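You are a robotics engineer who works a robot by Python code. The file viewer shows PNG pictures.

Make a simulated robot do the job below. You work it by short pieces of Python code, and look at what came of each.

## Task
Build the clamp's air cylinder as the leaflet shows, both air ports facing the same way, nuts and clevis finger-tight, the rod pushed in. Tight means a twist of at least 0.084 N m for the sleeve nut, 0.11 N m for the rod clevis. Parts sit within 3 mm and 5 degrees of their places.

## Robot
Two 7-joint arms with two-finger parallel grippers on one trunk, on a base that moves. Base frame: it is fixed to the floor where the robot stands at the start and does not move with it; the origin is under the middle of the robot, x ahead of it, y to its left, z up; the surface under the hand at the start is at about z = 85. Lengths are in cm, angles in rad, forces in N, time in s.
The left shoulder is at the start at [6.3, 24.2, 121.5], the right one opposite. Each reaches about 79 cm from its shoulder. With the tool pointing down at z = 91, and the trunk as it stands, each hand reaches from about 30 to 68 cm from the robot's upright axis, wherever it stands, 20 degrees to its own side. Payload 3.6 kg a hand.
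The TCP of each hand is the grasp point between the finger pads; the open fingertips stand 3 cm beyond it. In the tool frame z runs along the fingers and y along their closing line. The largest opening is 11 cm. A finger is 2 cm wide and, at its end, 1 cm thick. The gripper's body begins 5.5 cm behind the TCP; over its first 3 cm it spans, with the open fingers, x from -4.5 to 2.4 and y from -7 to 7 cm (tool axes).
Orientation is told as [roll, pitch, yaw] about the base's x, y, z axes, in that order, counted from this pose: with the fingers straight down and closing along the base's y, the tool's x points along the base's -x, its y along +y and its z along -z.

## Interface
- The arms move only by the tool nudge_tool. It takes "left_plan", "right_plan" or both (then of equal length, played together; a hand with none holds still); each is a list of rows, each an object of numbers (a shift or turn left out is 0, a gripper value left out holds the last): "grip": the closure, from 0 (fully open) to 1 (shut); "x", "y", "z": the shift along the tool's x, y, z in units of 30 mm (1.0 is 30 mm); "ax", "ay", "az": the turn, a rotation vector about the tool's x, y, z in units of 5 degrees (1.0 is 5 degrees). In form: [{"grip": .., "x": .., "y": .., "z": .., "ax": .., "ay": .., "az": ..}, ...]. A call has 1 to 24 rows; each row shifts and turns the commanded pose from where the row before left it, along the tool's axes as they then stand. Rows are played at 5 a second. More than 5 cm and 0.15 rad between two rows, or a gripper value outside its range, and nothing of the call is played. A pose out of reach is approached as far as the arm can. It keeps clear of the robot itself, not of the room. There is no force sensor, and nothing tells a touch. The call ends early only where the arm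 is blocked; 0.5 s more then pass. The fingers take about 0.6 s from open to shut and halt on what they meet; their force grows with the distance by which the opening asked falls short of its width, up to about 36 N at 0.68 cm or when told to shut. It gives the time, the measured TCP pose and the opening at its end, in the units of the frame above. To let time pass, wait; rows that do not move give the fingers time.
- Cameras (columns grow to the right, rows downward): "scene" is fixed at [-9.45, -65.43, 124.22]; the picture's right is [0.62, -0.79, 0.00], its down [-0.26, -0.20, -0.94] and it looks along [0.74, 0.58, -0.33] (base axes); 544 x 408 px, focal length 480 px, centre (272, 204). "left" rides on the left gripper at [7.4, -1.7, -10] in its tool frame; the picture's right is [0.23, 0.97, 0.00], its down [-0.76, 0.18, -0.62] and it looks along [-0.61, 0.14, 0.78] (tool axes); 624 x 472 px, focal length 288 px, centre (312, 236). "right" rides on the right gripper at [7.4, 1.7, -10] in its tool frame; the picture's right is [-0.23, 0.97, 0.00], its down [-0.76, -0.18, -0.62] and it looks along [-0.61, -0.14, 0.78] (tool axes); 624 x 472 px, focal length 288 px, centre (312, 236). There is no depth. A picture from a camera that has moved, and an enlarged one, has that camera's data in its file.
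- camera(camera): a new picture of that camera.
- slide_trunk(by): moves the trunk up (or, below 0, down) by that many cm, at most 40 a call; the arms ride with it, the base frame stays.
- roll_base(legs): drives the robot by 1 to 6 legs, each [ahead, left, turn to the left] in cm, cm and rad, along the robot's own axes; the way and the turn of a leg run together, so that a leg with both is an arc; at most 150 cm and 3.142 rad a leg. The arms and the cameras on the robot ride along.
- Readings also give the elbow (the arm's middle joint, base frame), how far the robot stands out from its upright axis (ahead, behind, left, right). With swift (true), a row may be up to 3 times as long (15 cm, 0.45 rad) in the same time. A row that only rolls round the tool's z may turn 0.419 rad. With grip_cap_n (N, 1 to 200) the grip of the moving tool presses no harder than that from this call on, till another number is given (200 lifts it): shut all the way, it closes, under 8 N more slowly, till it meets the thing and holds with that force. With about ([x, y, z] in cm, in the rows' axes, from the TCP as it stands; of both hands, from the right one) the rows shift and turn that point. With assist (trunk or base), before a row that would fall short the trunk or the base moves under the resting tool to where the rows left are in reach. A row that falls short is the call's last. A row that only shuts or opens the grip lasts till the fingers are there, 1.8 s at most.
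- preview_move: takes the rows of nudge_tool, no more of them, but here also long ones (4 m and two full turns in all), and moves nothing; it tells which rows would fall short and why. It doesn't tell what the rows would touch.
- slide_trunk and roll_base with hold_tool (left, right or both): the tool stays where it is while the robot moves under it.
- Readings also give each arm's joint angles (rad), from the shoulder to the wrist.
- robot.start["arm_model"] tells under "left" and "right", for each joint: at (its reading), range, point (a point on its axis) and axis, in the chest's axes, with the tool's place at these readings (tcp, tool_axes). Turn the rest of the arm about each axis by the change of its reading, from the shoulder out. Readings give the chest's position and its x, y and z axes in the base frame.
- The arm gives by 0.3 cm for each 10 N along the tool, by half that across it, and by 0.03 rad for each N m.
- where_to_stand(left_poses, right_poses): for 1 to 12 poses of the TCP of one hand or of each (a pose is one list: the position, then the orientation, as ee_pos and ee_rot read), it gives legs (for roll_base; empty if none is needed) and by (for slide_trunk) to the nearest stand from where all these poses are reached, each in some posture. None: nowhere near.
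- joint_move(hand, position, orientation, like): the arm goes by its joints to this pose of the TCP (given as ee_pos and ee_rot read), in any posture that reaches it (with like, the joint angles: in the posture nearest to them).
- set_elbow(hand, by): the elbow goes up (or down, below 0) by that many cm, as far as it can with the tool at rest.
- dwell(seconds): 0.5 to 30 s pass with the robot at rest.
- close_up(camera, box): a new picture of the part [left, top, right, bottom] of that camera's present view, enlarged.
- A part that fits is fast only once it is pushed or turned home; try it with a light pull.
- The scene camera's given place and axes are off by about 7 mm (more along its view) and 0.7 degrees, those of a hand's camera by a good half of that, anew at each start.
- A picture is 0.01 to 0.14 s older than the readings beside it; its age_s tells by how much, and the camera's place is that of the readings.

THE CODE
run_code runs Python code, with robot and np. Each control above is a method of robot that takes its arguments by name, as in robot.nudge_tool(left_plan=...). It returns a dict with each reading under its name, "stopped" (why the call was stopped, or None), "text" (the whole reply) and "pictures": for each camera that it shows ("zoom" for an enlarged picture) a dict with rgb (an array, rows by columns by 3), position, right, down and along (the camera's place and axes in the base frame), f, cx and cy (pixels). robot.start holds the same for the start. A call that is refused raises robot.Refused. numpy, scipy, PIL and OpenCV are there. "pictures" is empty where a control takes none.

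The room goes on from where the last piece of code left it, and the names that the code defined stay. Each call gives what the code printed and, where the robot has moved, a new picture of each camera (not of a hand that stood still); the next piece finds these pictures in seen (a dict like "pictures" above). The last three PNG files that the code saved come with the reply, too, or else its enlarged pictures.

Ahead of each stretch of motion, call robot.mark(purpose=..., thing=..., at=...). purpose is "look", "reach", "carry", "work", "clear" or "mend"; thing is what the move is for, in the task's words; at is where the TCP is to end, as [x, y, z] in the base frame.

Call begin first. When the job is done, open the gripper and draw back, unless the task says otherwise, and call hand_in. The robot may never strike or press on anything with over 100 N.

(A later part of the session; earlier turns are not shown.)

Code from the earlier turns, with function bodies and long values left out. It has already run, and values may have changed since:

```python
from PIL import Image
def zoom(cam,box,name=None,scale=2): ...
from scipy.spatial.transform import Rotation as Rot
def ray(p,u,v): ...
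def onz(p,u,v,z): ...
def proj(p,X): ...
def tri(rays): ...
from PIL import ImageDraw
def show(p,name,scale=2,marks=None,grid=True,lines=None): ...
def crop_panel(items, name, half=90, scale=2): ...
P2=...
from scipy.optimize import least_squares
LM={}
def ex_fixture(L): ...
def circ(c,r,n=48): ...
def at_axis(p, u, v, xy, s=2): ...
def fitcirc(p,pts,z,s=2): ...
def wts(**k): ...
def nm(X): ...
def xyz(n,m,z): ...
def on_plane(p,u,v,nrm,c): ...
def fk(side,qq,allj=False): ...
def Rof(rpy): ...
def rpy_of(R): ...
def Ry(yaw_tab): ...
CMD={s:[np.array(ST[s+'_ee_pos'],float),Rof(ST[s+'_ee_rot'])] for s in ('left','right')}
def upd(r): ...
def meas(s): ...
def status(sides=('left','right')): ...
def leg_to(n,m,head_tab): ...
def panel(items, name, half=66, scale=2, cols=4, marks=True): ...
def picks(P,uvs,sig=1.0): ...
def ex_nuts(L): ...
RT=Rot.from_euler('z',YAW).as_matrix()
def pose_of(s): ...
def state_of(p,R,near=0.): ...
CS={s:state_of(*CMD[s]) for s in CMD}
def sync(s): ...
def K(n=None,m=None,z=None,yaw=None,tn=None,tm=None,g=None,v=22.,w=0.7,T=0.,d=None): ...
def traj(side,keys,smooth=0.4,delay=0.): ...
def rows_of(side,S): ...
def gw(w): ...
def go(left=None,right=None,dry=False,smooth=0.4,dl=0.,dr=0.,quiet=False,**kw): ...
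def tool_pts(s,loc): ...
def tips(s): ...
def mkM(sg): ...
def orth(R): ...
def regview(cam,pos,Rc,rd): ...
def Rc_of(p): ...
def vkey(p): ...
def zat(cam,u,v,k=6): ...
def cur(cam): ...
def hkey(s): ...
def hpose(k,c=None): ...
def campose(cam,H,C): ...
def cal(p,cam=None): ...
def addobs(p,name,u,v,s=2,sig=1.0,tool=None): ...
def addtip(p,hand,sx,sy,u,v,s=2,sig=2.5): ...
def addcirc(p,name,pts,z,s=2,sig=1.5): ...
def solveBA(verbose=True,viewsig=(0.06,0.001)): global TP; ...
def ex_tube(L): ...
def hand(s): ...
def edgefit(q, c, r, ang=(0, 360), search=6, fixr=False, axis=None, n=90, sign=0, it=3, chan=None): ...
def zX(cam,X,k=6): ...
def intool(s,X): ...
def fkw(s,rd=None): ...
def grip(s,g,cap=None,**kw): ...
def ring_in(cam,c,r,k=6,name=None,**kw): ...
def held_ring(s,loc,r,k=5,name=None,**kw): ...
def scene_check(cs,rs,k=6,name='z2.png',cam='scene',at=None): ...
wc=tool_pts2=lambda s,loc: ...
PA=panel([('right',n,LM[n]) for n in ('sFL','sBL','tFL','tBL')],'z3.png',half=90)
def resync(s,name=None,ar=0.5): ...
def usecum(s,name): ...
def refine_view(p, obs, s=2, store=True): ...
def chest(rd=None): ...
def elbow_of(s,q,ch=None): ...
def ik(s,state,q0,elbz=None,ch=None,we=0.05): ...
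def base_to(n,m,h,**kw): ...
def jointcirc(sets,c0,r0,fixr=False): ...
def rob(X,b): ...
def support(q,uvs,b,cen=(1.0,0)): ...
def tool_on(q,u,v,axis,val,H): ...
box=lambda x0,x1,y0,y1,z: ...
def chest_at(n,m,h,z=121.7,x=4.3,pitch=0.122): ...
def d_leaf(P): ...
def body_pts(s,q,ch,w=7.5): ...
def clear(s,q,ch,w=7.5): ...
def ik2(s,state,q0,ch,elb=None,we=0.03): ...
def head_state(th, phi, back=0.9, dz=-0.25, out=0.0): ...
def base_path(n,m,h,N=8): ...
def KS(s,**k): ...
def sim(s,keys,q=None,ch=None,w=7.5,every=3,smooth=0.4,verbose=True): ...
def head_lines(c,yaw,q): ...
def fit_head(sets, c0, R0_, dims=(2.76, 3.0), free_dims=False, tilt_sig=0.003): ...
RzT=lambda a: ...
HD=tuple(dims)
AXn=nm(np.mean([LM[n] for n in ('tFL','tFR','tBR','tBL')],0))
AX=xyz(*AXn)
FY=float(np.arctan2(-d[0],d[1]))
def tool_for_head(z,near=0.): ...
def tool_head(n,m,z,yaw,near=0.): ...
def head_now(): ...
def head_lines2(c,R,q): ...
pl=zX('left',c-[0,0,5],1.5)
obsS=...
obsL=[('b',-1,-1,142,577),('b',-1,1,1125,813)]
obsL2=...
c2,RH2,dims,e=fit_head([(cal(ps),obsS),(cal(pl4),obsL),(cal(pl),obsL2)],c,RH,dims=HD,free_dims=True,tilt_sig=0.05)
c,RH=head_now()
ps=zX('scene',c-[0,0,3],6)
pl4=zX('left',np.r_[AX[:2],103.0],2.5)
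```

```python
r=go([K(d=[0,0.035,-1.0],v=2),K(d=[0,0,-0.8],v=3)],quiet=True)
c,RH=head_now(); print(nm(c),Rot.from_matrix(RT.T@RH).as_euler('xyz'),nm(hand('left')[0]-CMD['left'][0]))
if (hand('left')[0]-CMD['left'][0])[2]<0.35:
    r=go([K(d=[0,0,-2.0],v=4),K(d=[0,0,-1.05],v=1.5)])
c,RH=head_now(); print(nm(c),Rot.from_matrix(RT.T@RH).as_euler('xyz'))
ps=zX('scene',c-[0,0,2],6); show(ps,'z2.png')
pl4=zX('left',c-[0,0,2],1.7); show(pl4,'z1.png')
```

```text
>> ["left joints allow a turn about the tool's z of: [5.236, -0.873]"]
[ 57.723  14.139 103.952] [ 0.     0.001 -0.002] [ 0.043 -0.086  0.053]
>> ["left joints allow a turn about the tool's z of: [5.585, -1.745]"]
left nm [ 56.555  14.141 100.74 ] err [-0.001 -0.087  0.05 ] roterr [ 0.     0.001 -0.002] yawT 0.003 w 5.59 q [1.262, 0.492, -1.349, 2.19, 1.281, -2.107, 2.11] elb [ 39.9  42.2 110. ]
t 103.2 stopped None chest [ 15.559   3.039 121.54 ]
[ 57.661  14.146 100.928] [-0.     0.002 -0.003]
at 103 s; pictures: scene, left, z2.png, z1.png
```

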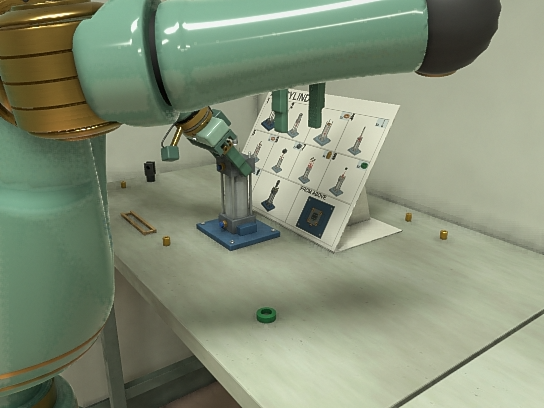

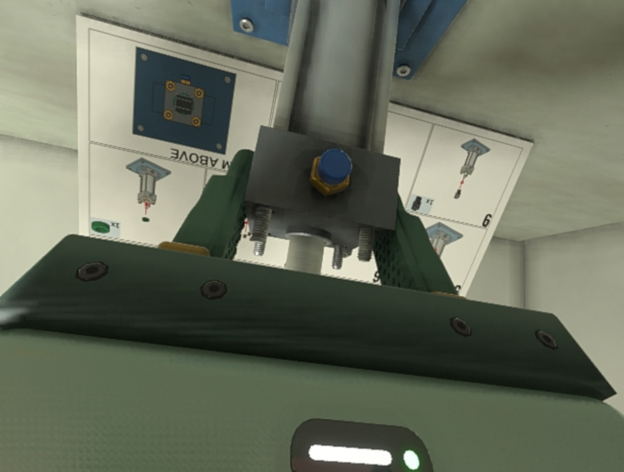

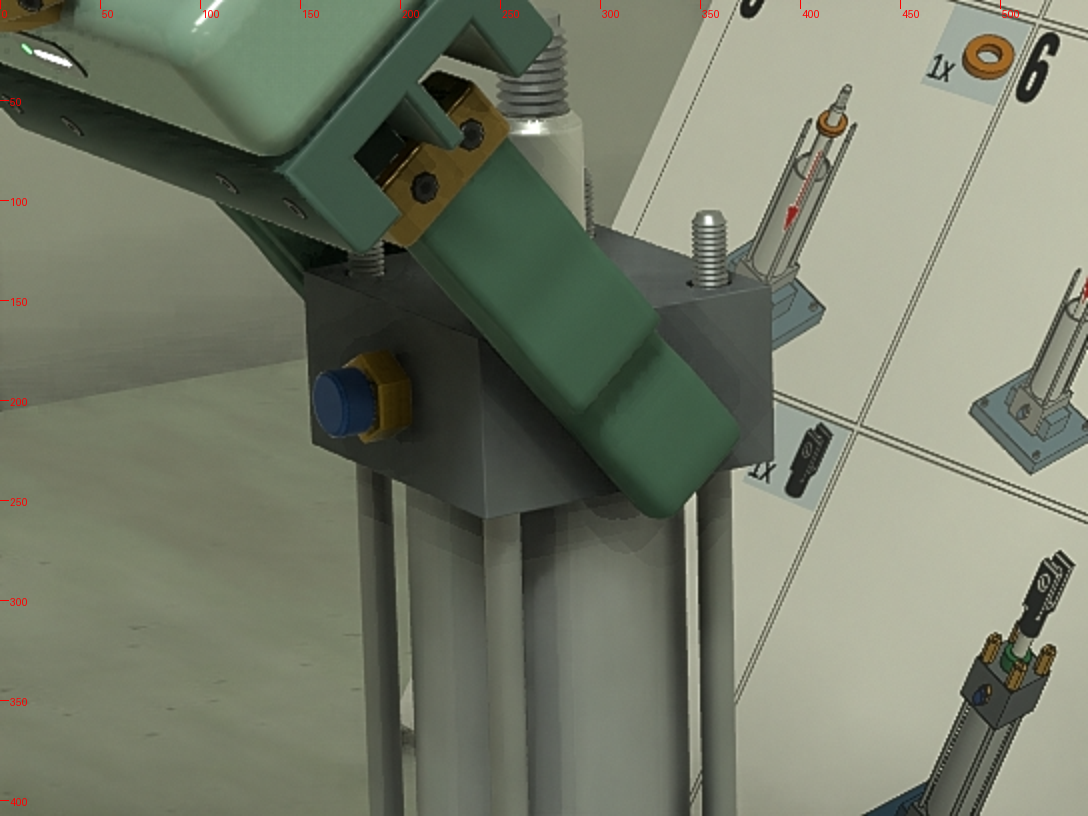

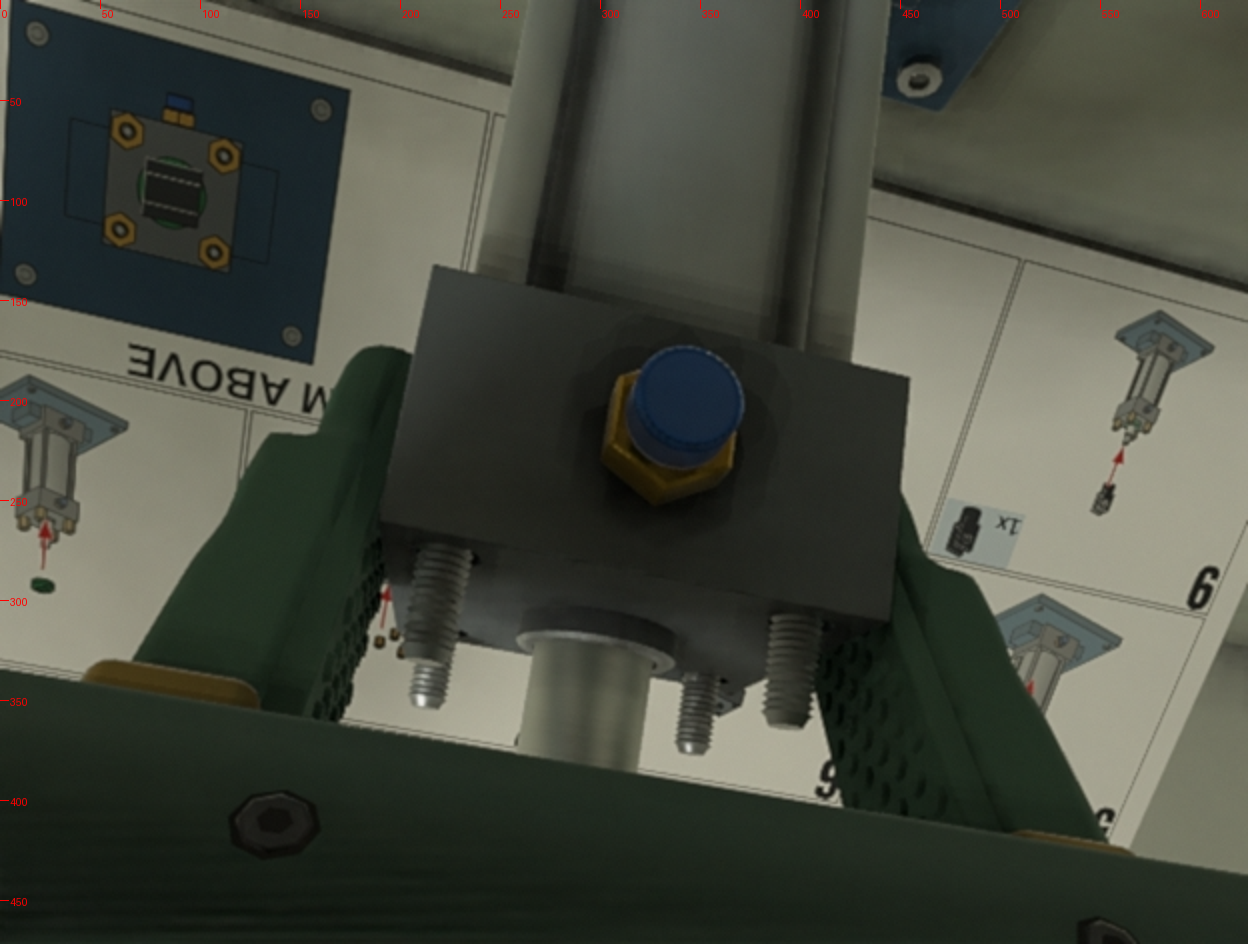

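```python
obsS=[('b',-1,1,312,443),('t',-1,-1,479,338),('b',-1,-1,484,518),('t',1,-1,770,286),('b',1,-1,773,461)]
q=cal(ps); Rz=RzT(FY)
print([nm(at_axis(q,u,v,AX+Rz@np.array([sx*2.78,sy*2.78,0]))).round(2) for k,sx,sy,u,v in obsS])
# hex angle of nut 1 from the earlier left pictures
def hexfit(q,pts,z):
    X=np.array([nm(onz(q,u/2,v/2,z)) for u,v in pts])[:,:2]; c=X.mean(0); a=np.arctan2(*(X-c).T[::-1])
    return c,np.linalg.norm(X-c,axis=1).mean(),np.degrees(np.angle(np.exp(6j*a).sum())/6)
print(hexfit(cal(dict(PA[0])) if False else cal(P2[2]) ,[(974,141),(1033,148),(1058,202),(1025,253),(967,245),(941,186)],LM['N1'][2]) if False else '')
N1=nm(LM['N1']); print(N1)
robot.mark(purpose='clear',thing='cylinder head',at=list(xyz(51,14,107)))
grip('left',gw(7.0))
robot.mark(purpose='reach',thing='first sleeve nut',at=list(xyz(N1[0],N1[1],88.6)))
lk=[K(d=[-4.6,0,5.4],v=12),K(46.5,16,103,tn=0,tm=-0.3,g=gw(5)),K(N1[0],N1[1],95,yaw=np.radians(-8.7),tn=0,tm=0,g=gw(3)),K(z=90.5,v=6)]
r=go(lk,dry=True)
if 'every row' in r['text']:
    r=go(lk); pl=zX('left',LM['N1'],6); show(pl,'z1.png',marks=[proj(cal(pl),LM['N1'])])
    ps=zX('scene',np.r_[AX[:2],100],6); show(ps,'z2.png')
```

```text
[array([54.77, 16.84, 98.21]), array([ 54.74,  11.29, 101.18]), array([54.73, 11.29, 98.23]), array([ 60.28,  11.27, 101.2 ]), array([60.29, 11.27, 98.24])]

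[43.136 17.193 86.586]
grip left 6.96 t 103.8 None
rows 14 every row is in reach
>> ["left joints allow a turn about the tool's z of: [5.236, -1.047]"]
left nm [43.155 17.21  90.68 ] err [0.02  0.017 0.18 ] roterr [ 0.003  0.002 -0.003] yawT -0.155 w 2.97 q [1.073, 0.599, -1.351, 2.208, 1.833, -2.173, 2.009] elb [ 35.9  44.7 105.8]
t 106.9 stopped None chest [ 15.529   2.999 121.77 ]
at 107 s; pictures: scene, left, z1.png, z2.png
```

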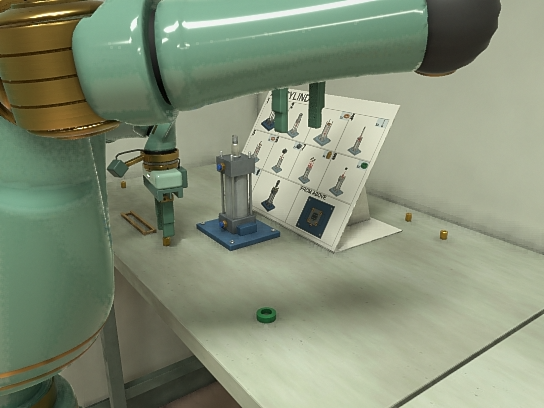

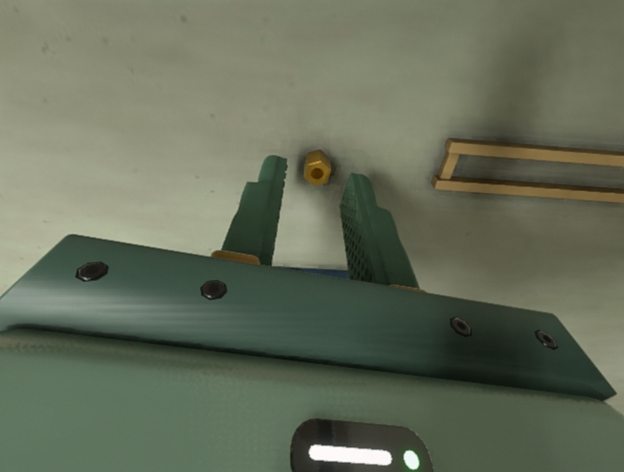

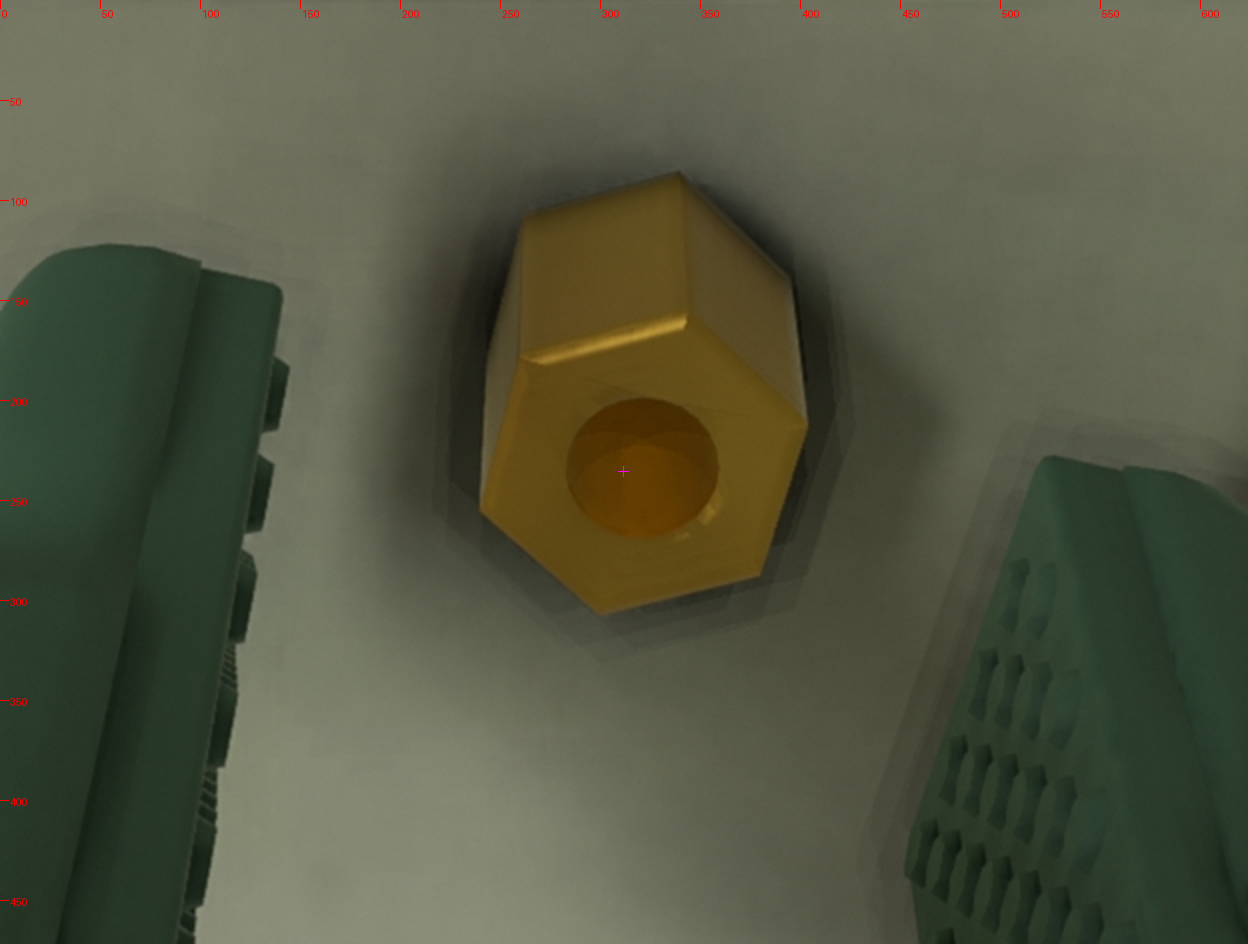

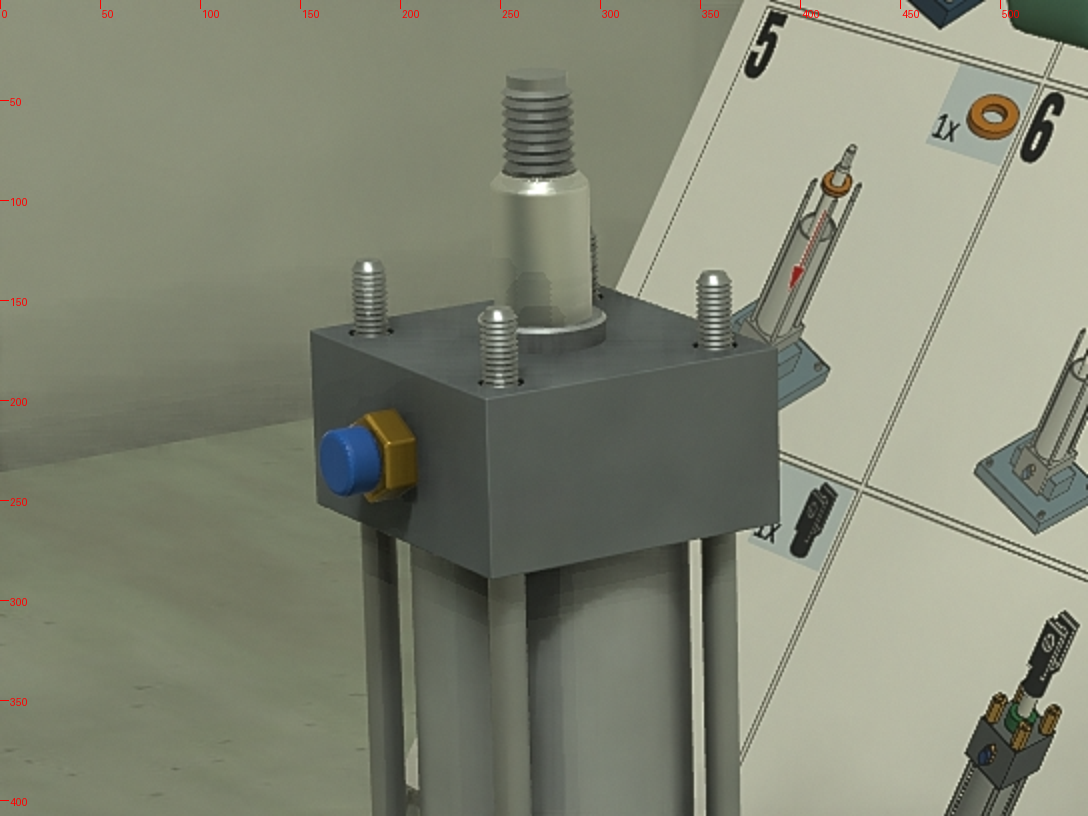

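```python
def hex_tool(s,p,pts,zw):
    q=cal(p); X=np.array([intool(s,onz(q,u/2,v/2,zw)) for u,v in pts]); c=X.mean(0); a=np.arctan2(X[:,1]-c[1],X[:,0]-c[0])
    return c,np.linalg.norm((X-c)[:,:2],axis=1).mean(),np.angle(np.exp(6j*a).sum())/6   # angle 0: corners on the tool's x, flats to the pads
c,rr,a=hex_tool('left',pl,[(520,358),(687,315),(807,423),(761,574),(604,614),(480,511)],LM['N1'][2]); print(c,rr,np.degrees(a),intool('left',onz(cal(pl),321,234,LM['N1'][2])))
def tmove(s,loc,daz=0.,**k):
    # shift given in tool axes, turn about the tool's z (clockwise from above is positive)
    d=RT.T@CMD[s][1]@np.array(loc,float); return K(d=[d[0],d[1],d[2],0,0,-daz],**k)
r=go([tmove('left',[c[0],c[1],c[2]-2.0],a,v=3,g=gw(2.2))],smooth=0.2)
pl=zX('left',LM['N1'],6); show(pl,'z1.png',marks=[proj(cal(pl),wc('left',[0,0,2.0]))])
```

```text
[0.038 0.131 4.038] 0.7433367755449046 0.6385186997714123 [0.038 0.125 4.038]
>> ["left joints allow a turn about the tool's z of: [5.061, -1.047]"]
left nm [43.134 17.245 88.42 ] err [ 0.017 -0.083 -0.042] roterr [0.003 0.003 0.004] yawT -0.159 w 2.17 q [1.012, 0.599, -1.351, 2.176, 1.749, -2.14, 1.946] elb [ 35.   44.6 104.9]
t 108.3 stopped None chest [ 15.522   2.987 121.78 ]
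at 108 s; pictures: scene, left, z1.png
```

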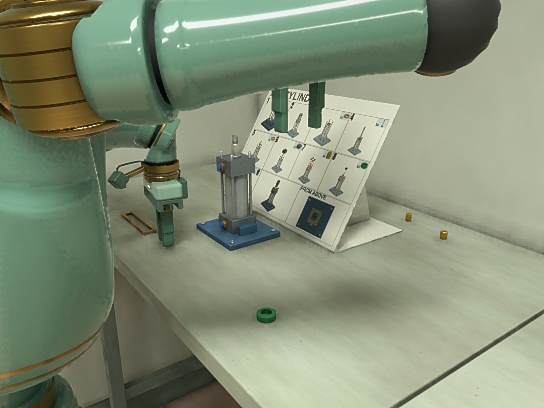

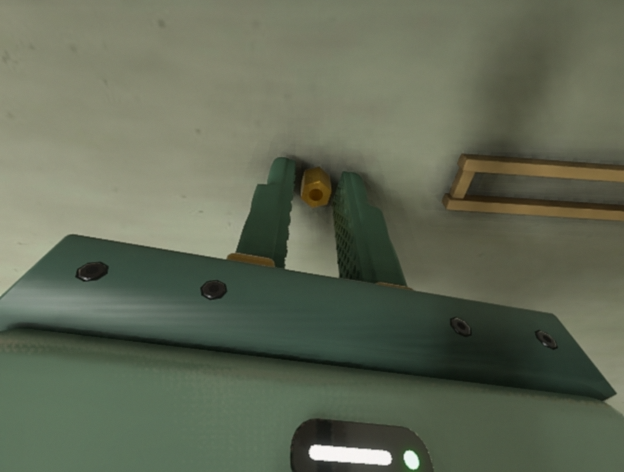

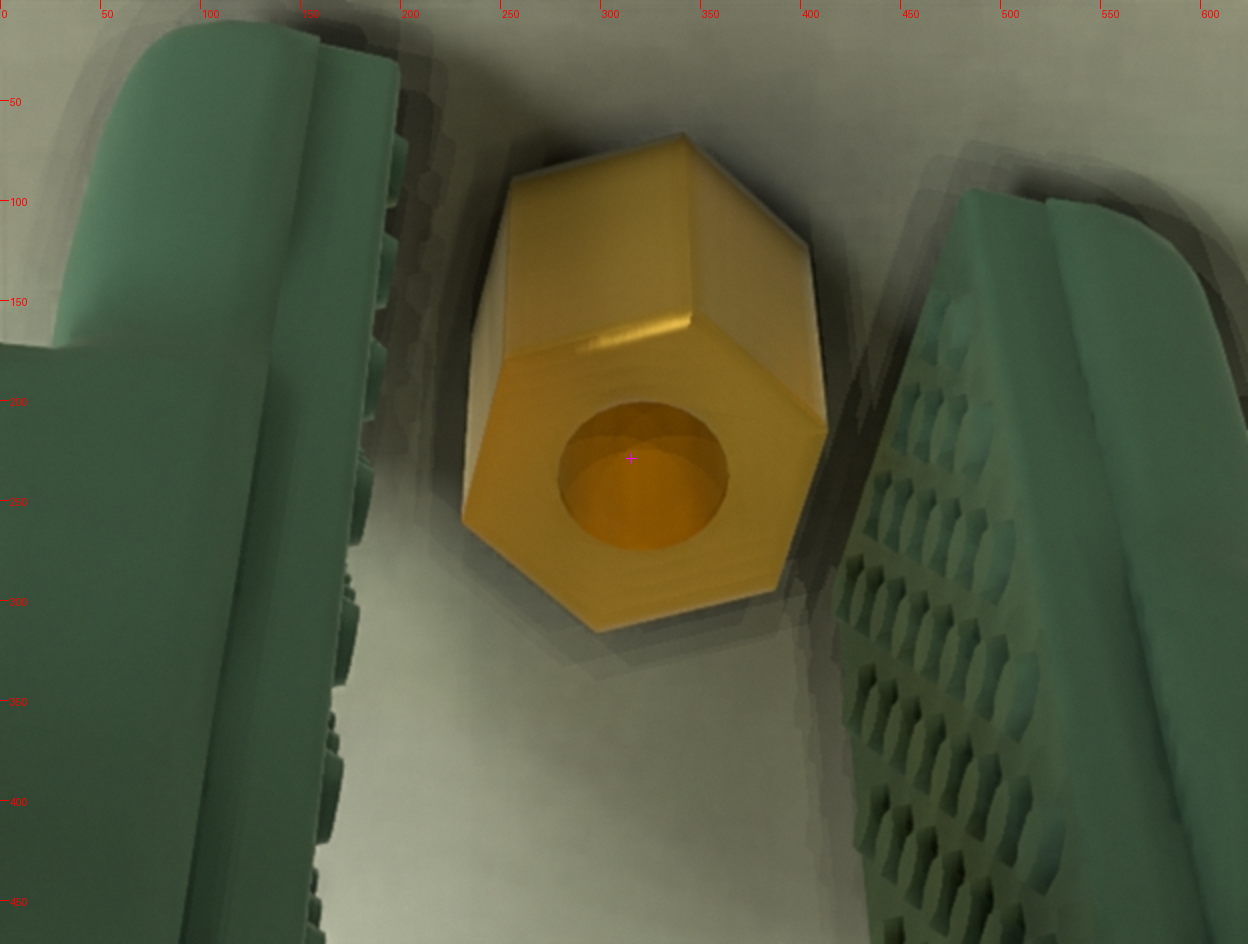

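```python
def nutfit(s,p,top,bot=(),guess=(0,0,2.0),tilt=False):
    q=cal(p); P_,R_=hand(s)
    def model(x):
        Rn=Rot.from_rotvec([x[4],x[5],0]).as_matrix(); a=x[3]+np.arange(6)*np.pi/3; H=np.c_[0.745*np.cos(a),0.745*np.sin(a),0*a]
        return [proj(q,P_+(x[:3]+(H+[0,0,h])@Rn.T)@R_.T)*2 for h in (0.02,1.58)]
    def f(x):
        e=[]
        for M,pts in zip(model(x),(top,bot)):
            for uv in pts: e+=list(M[np.argmin(((M-uv)**2).sum(1))]-uv)
        return np.r_[np.array(e)/2,x[4:]/(0.1 if tilt else 0.002)]
    best=min((least_squares(f,np.r_[guess,a0,0,0],x_scale=[.1]*3+[.05]*3) for a0 in (0,0.35,-0.35)),key=lambda s:s.cost)
    x=best.x; x[3]=(x[3]+np.pi/6)%(np.pi/3)-np.pi/6; return x,np.abs(best.fun[:-2]).max()*2
x,e=nutfit('left',pl,[(503,358),(694,311),(828,430),(777,589),(597,633),(462,521)],[(513,178),(683,133),(808,244)]); print(x,e)
grip('left',1.0,cap=20)
TR={k:nm(LM['t'+k]) for k in ('FL','FR','BL','BR')}; print(TR)
T=TR['FL']
robot.mark(purpose='carry',thing='first sleeve nut',at=list(xyz(T[0],T[1],105.5)))
lk=[K(z=96,v=14),K(48,17,107,yaw=0.15),K(T[0]-0.6,T[1]+0.1,108.2,yaw=np.radians(15),v=16),K(T[0],T[1],107.6,v=4),K(z=106.5,v=3)]
r=go(lk)
pl=zX('left',wc('left',[0,0,3.0]),4.5); show(pl,'z1.png',marks=[proj(cal(pl),LM['tFL'])])
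ps=zX('scene',np.r_[AX[:2],103.5],6); show(ps,'z2.png')
```

```text
[-0.003  0.046  1.866  0.013  0.001 -0.   ] 2.0438947338172966
grip left 1.22 t 109.2 None
{'FL': array([ 55.508,  16.106, 102.36 ]), 'FR': array([ 55.489,  12.01 , 102.36 ]), 'BL': array([ 59.603,  16.08 , 102.36 ]), 'BR': array([ 59.579,  11.989, 102.363])}
>> ["left joints allow a turn about the tool's z of: [5.585, -1.745]"]
left nm [ 55.56   16.015 106.57 ] err [ 0.052 -0.091  0.07 ] roterr [-0.    -0.003 -0.001] yawT 0.261 w 1.21 q [1.606, 0.452, -1.335, 1.784, 2.327, -2.229, 2.267] elb [ 42.7  41.6 119.6]
t 112.2 stopped None chest [ 15.551   2.995 121.74 ]
at 112 s; pictures: scene, left, z1.png, z2.png
```

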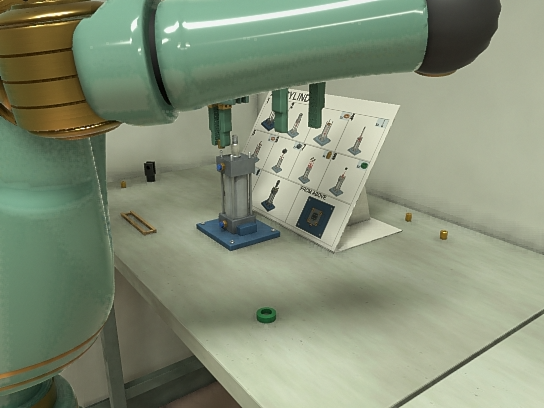

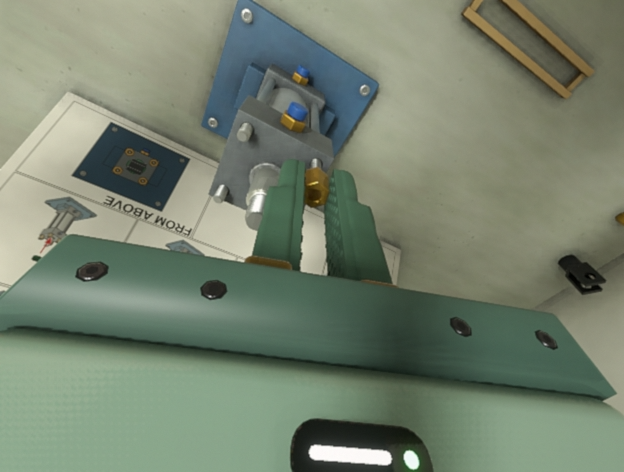

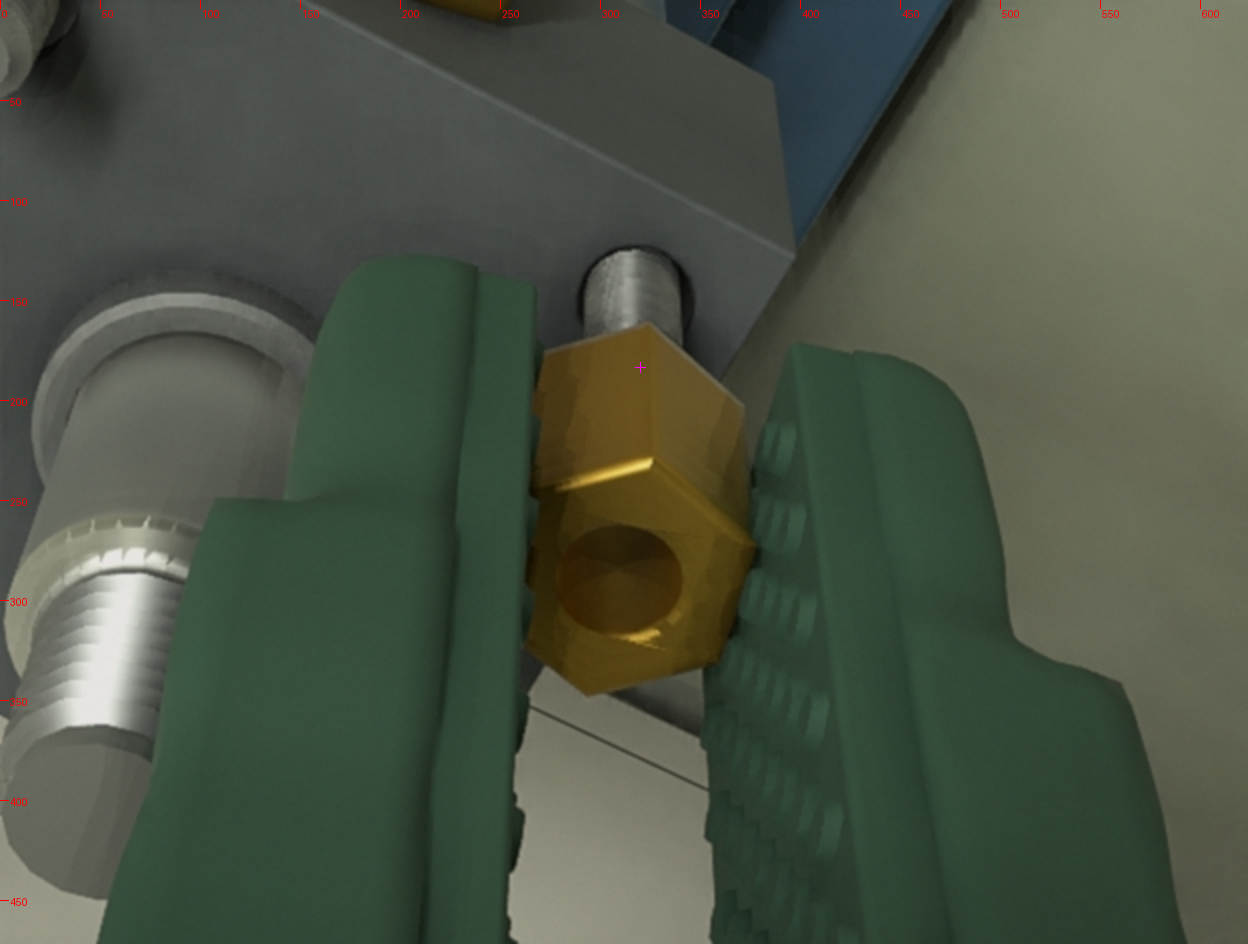

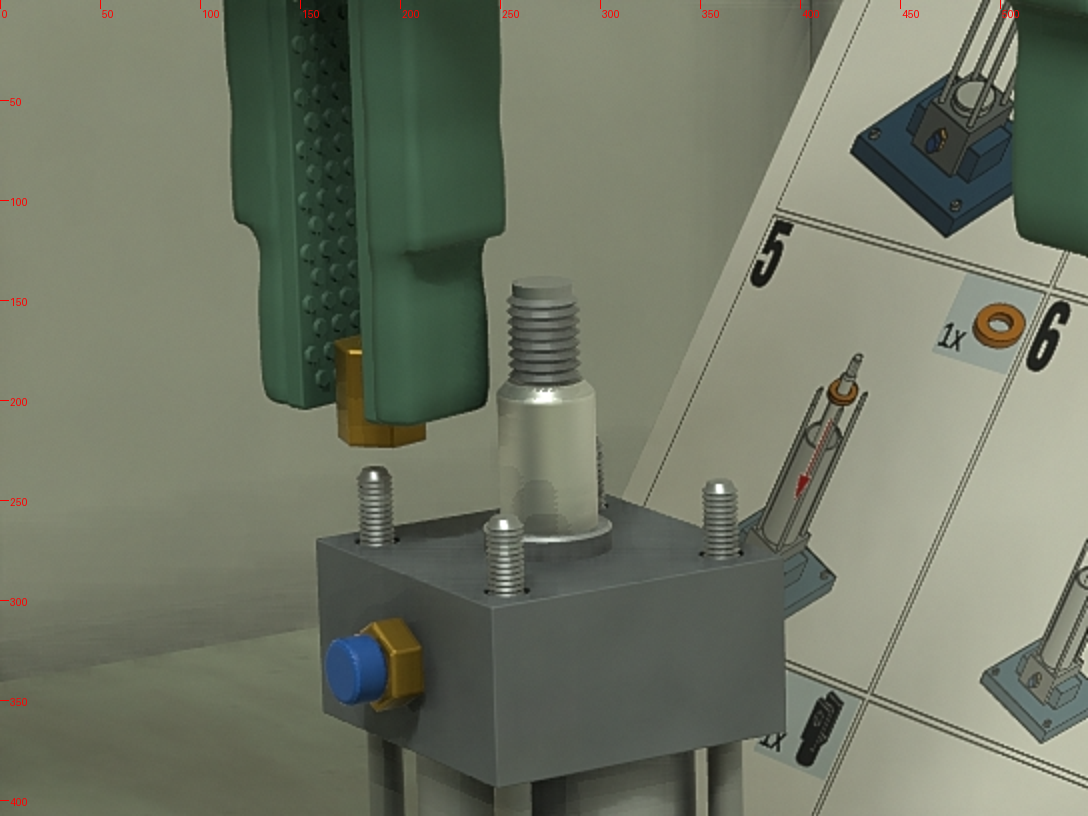

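```python
PB=panel([('left',n,LM[n]) for n in ('tFR','tBR','sFR','sFL','sBR')],'z1.png',half=80,cols=3)
x,e=nutfit('left',pl,[(654,459),(757,547),(720,662),(589,695)],[(650,322),(746,407),(543,352)],guess=(0,0,1.87)); print(x,e)
q=cal(pl); H=hand('left')
for uv in [(215,498),(1121,683),(1016,640),(285,499)]: print('step',uv,tool_on(q,uv[0]/2,uv[1]/2,0,0.9,H),tool_on(q,uv[0]/2,uv[1]/2,2,0.0,H))
q=cal(ps); print('nut bottom in scene',nm(at_axis(q,(338+425)/2,440,LM['tFL'])),TR['FL'])
```

```text
[-0.169  0.031  2.123  0.022 -0.002  0.002] 14.000485149276301
step (215, 498) [ 0.9   -2.081  0.237] [ 1.036 -2.071  0.   ]
step (1121, 683) [0.9   2.135 0.238] [1.036 2.045 0.   ]
step (1016, 640) [0.9   1.65  0.434] [1.144 1.51  0.   ]
step (285, 499) [ 0.9   -1.781  0.353] [ 1.1   -1.777  0.   ]
nut bottom in scene [ 55.627  16.037 102.866] [ 55.508  16.106 102.36 ]
at 112 s; pictures: z1.png
```

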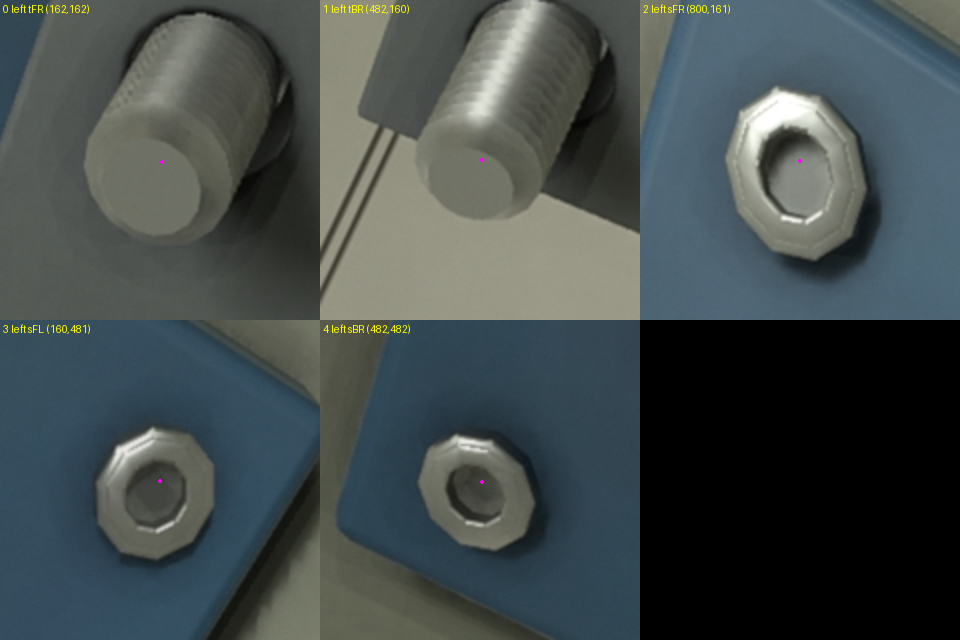

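```python
def refine_panel(P,uvs,store=True):
    # all crops belong to one view: convert to a common picture
    g0=P[0]; obs=[]
    for g,uv in zip(P,uvs):
        if uv is None: continue
        xn=(uv[0]/g['s']-g['cx'])/g['f']; yn=(uv[1]/g['s']-g['cy'])/g['f']
        obs.append((g['lab'] if g['lab'] in LM else g['X'],(xn*g0['f']+g0['cx'])*2,(yn*g0['f']+g0['cy'])*2))
    refine_view(g0,obs,store=store)
refine_panel(PB,[(151,187),(470,183),(797,174),(156,495),(476,493)])
solveBA(verbose=1); TR={k:nm(LM['t'+k]) for k in ('FL','FR','BL','BR')}; print(TR)
X,e=tri([ray(cal(pl),620/2,579/2),ray(cal(ps),380/2,344/2)]); print('top',nm(X),e,intool('left',X))
x,e=nutfit('left',pl,[(654,459),(757,547),(720,662),(589,695)],[(650,322),(746,407)],guess=(0,0,1.87)); print(x,e)
print(nm(hand('left')[0]),CS['left'])
q=cal(ps); print('nut bottom in scene',nm(at_axis(q,(338+425)/2,440,LM['tFL'])))
```

```text
view corr [-0.084  0.002 -0.082] [-0.3  0.1  0.6] res [ 0.001 -0.003  0.008 -0.005 -0.013  0.002  0.001 -0.002  0.005  0.002]
scene [-0.801 -0.166  0.491] [-6.1 10.7  5.2 -1.5] sd [0.1  0.1  0.26] [1.  1.1 0.7 2.8]
left [-0.107  0.479  0.412] [ 0.7 -2.6 -1.1 -0.3] sd [0.02 0.04 0.06] [0.9 0.9 0.8 1.5]
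right [ 0.363 -0.031 -0.424] [ 2.4 -0.9  0.7 -1.5] sd [0.02 0.04 0.07] [0.8 0.9 0.9 1.5]
TP [0.97  2.957 0.082] rms cm 0.01512707067635394 norm 0.408594747809679
{'FL': array([ 55.518,  16.116, 102.419]), 'FR': array([ 55.5 ,  12.02, 102.42]), 'BL': array([ 59.613,  16.091, 102.419]), 'BR': array([ 59.591,  12.   , 102.422])}
top [ 55.657  16.069 104.504] [0.028648581927757256, 0.028648581927733813] [-0.12  -0.019  1.953]
[-0.096  0.     1.921  0.002 -0.     0.001] 2.0136079740838113
[ 55.531  16.055 106.456] [ 55.508  16.106 106.5     0.      0.      0.262]
nut bottom in scene [ 55.636  16.048 102.924]
at 112 s; pictures: none, as the robot has not moved
```

```python
r=go([K(d=[-0.12,0.055,-0.15],T=0.3),K(d=[0,0,-0.8],v=1.5)],smooth=0.2)
def look_fix(name='z2.png',z=103.0):
    p=zX('scene',np.r_[AX[:2],z],6); show(p,name); return p
def crop_at(p,X,half=70,scale=4,name='z3.png',zs=(),ref=None):
    q=cal(p); u,v=proj(q,X); l,t=int(u-half),int(v-half)
    g=dict(p); g['rgb']=p['rgb'][max(t,0):t+2*half,max(l,0):l+2*half]; g['cx']=p['cx']-max(l,0); g['cy']=p['cy']-max(t,0)
    if name:
        im=Image.fromarray(g['rgb']).resize((g['rgb'].shape[1]*scale,g['rgb'].shape[0]*scale),Image.BICUBIC); d=ImageDraw.Draw(im); qq=cal(g)
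        for z in zs:
            a,b=proj(qq,np.r_[X[:2],z])*scale; d.line([(0,b),(14,b)],fill=(255,0,0)); d.text((16,b-5),f'{z:.1f}',fill=(255,0,0))
        im.save(name)
    return g
ps=look_fix(); g=crop_at(ps,LM['tFL']+[0,0,0.2],zs=np.arange(101,104.1,0.5))
pl=zX('left',wc('left',[0,0,3.0]),4.5); show(pl,'z1.png')
```

```text
>> ["left joints allow a turn about the tool's z of: [5.585, -1.745]"]
left nm [ 55.237  16.117 105.96 ] err [-0.151 -0.044  0.41 ] roterr [-0.002 -0.003 -0.001] yawT 0.261 w 1.21 q [1.593, 0.459, -1.337, 1.798, 2.309, -2.217, 2.267] elb [ 42.8  41.6 119.4]
t 113.5 stopped None chest [ 15.347   3.049 121.64 ]
at 114 s; pictures: scene, left, z2.png, z3.png, z1.png
```

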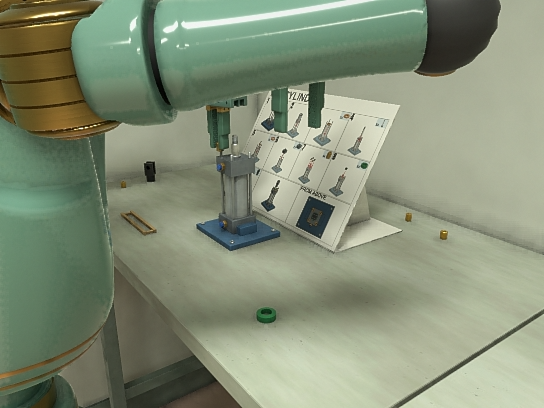

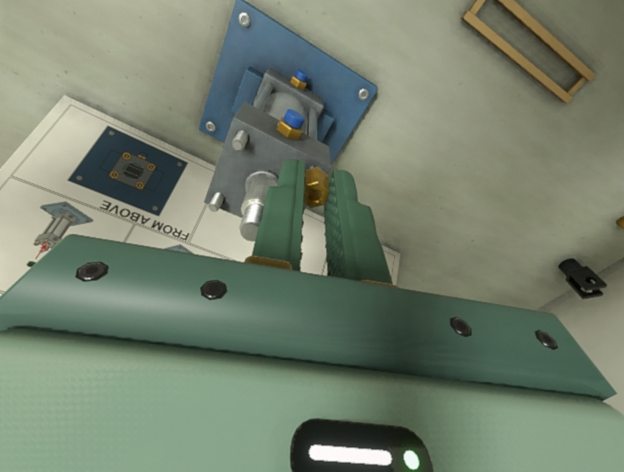

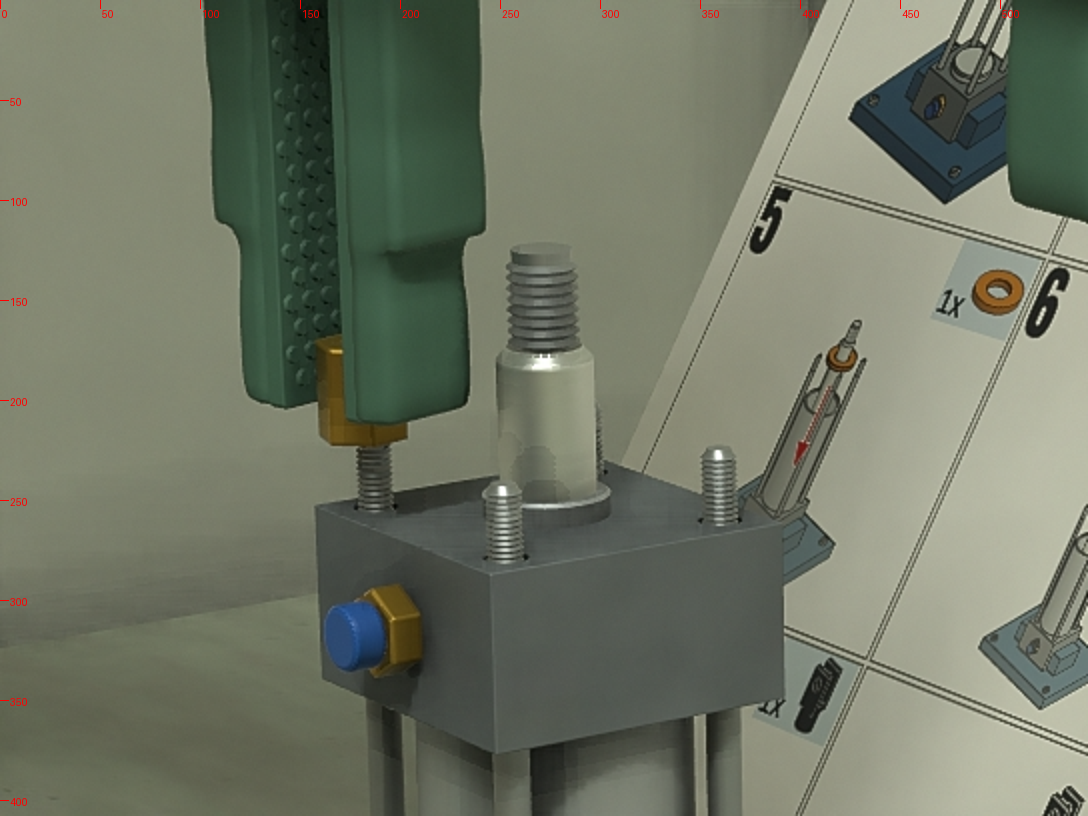

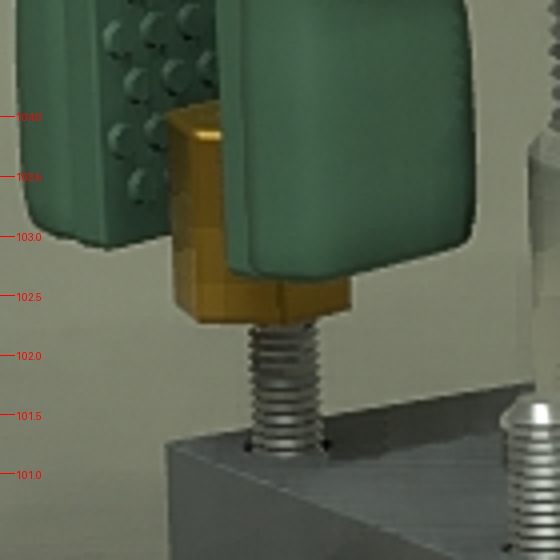

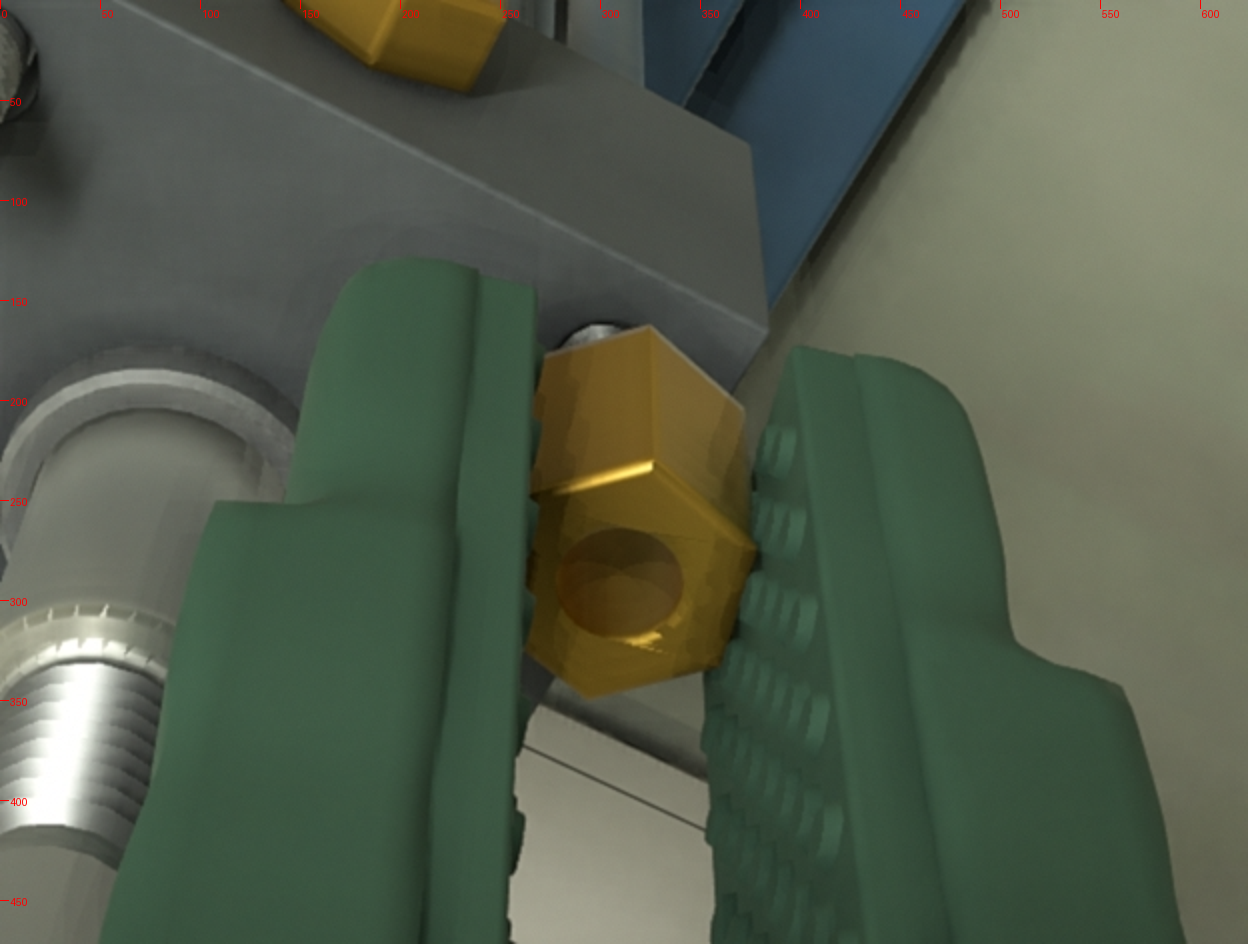

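```python
robot.mark(purpose='mend',thing='first sleeve nut',at=list(xyz(T[0],T[1],105.8)))
r=go([K(d=[0,0,0.5],T=0.3),K(d=[0.08,-0.04,0.05],T=0.2)],smooth=0.2)
ps=look_fix(); g=crop_at(ps,LM['tFL']+[0,0,0.2],zs=np.arange(101,104.1,0.5))
PB=panel([('left',n,LM[n]) for n in ('tFR','tBR','sFR','sFL','sBR')],'z1.png',half=80,cols=3)
```

```text
>> ["left joints allow a turn about the tool's z of: [5.585, -1.745]"]
left nm [ 55.312  16.181 105.98 ] err [-0.156  0.06  -0.12 ] roterr [-0.    -0.001 -0.001] yawT 0.261 w 1.21 q [1.6, 0.457, -1.34, 1.792, 2.316, -2.218, 2.265] elb [ 42.8  41.3 119.3]
t 114.5 stopped None chest [ 15.515   3.151 121.69 ]
at 114 s; pictures: scene, z2.png, z3.png, z1.png
```

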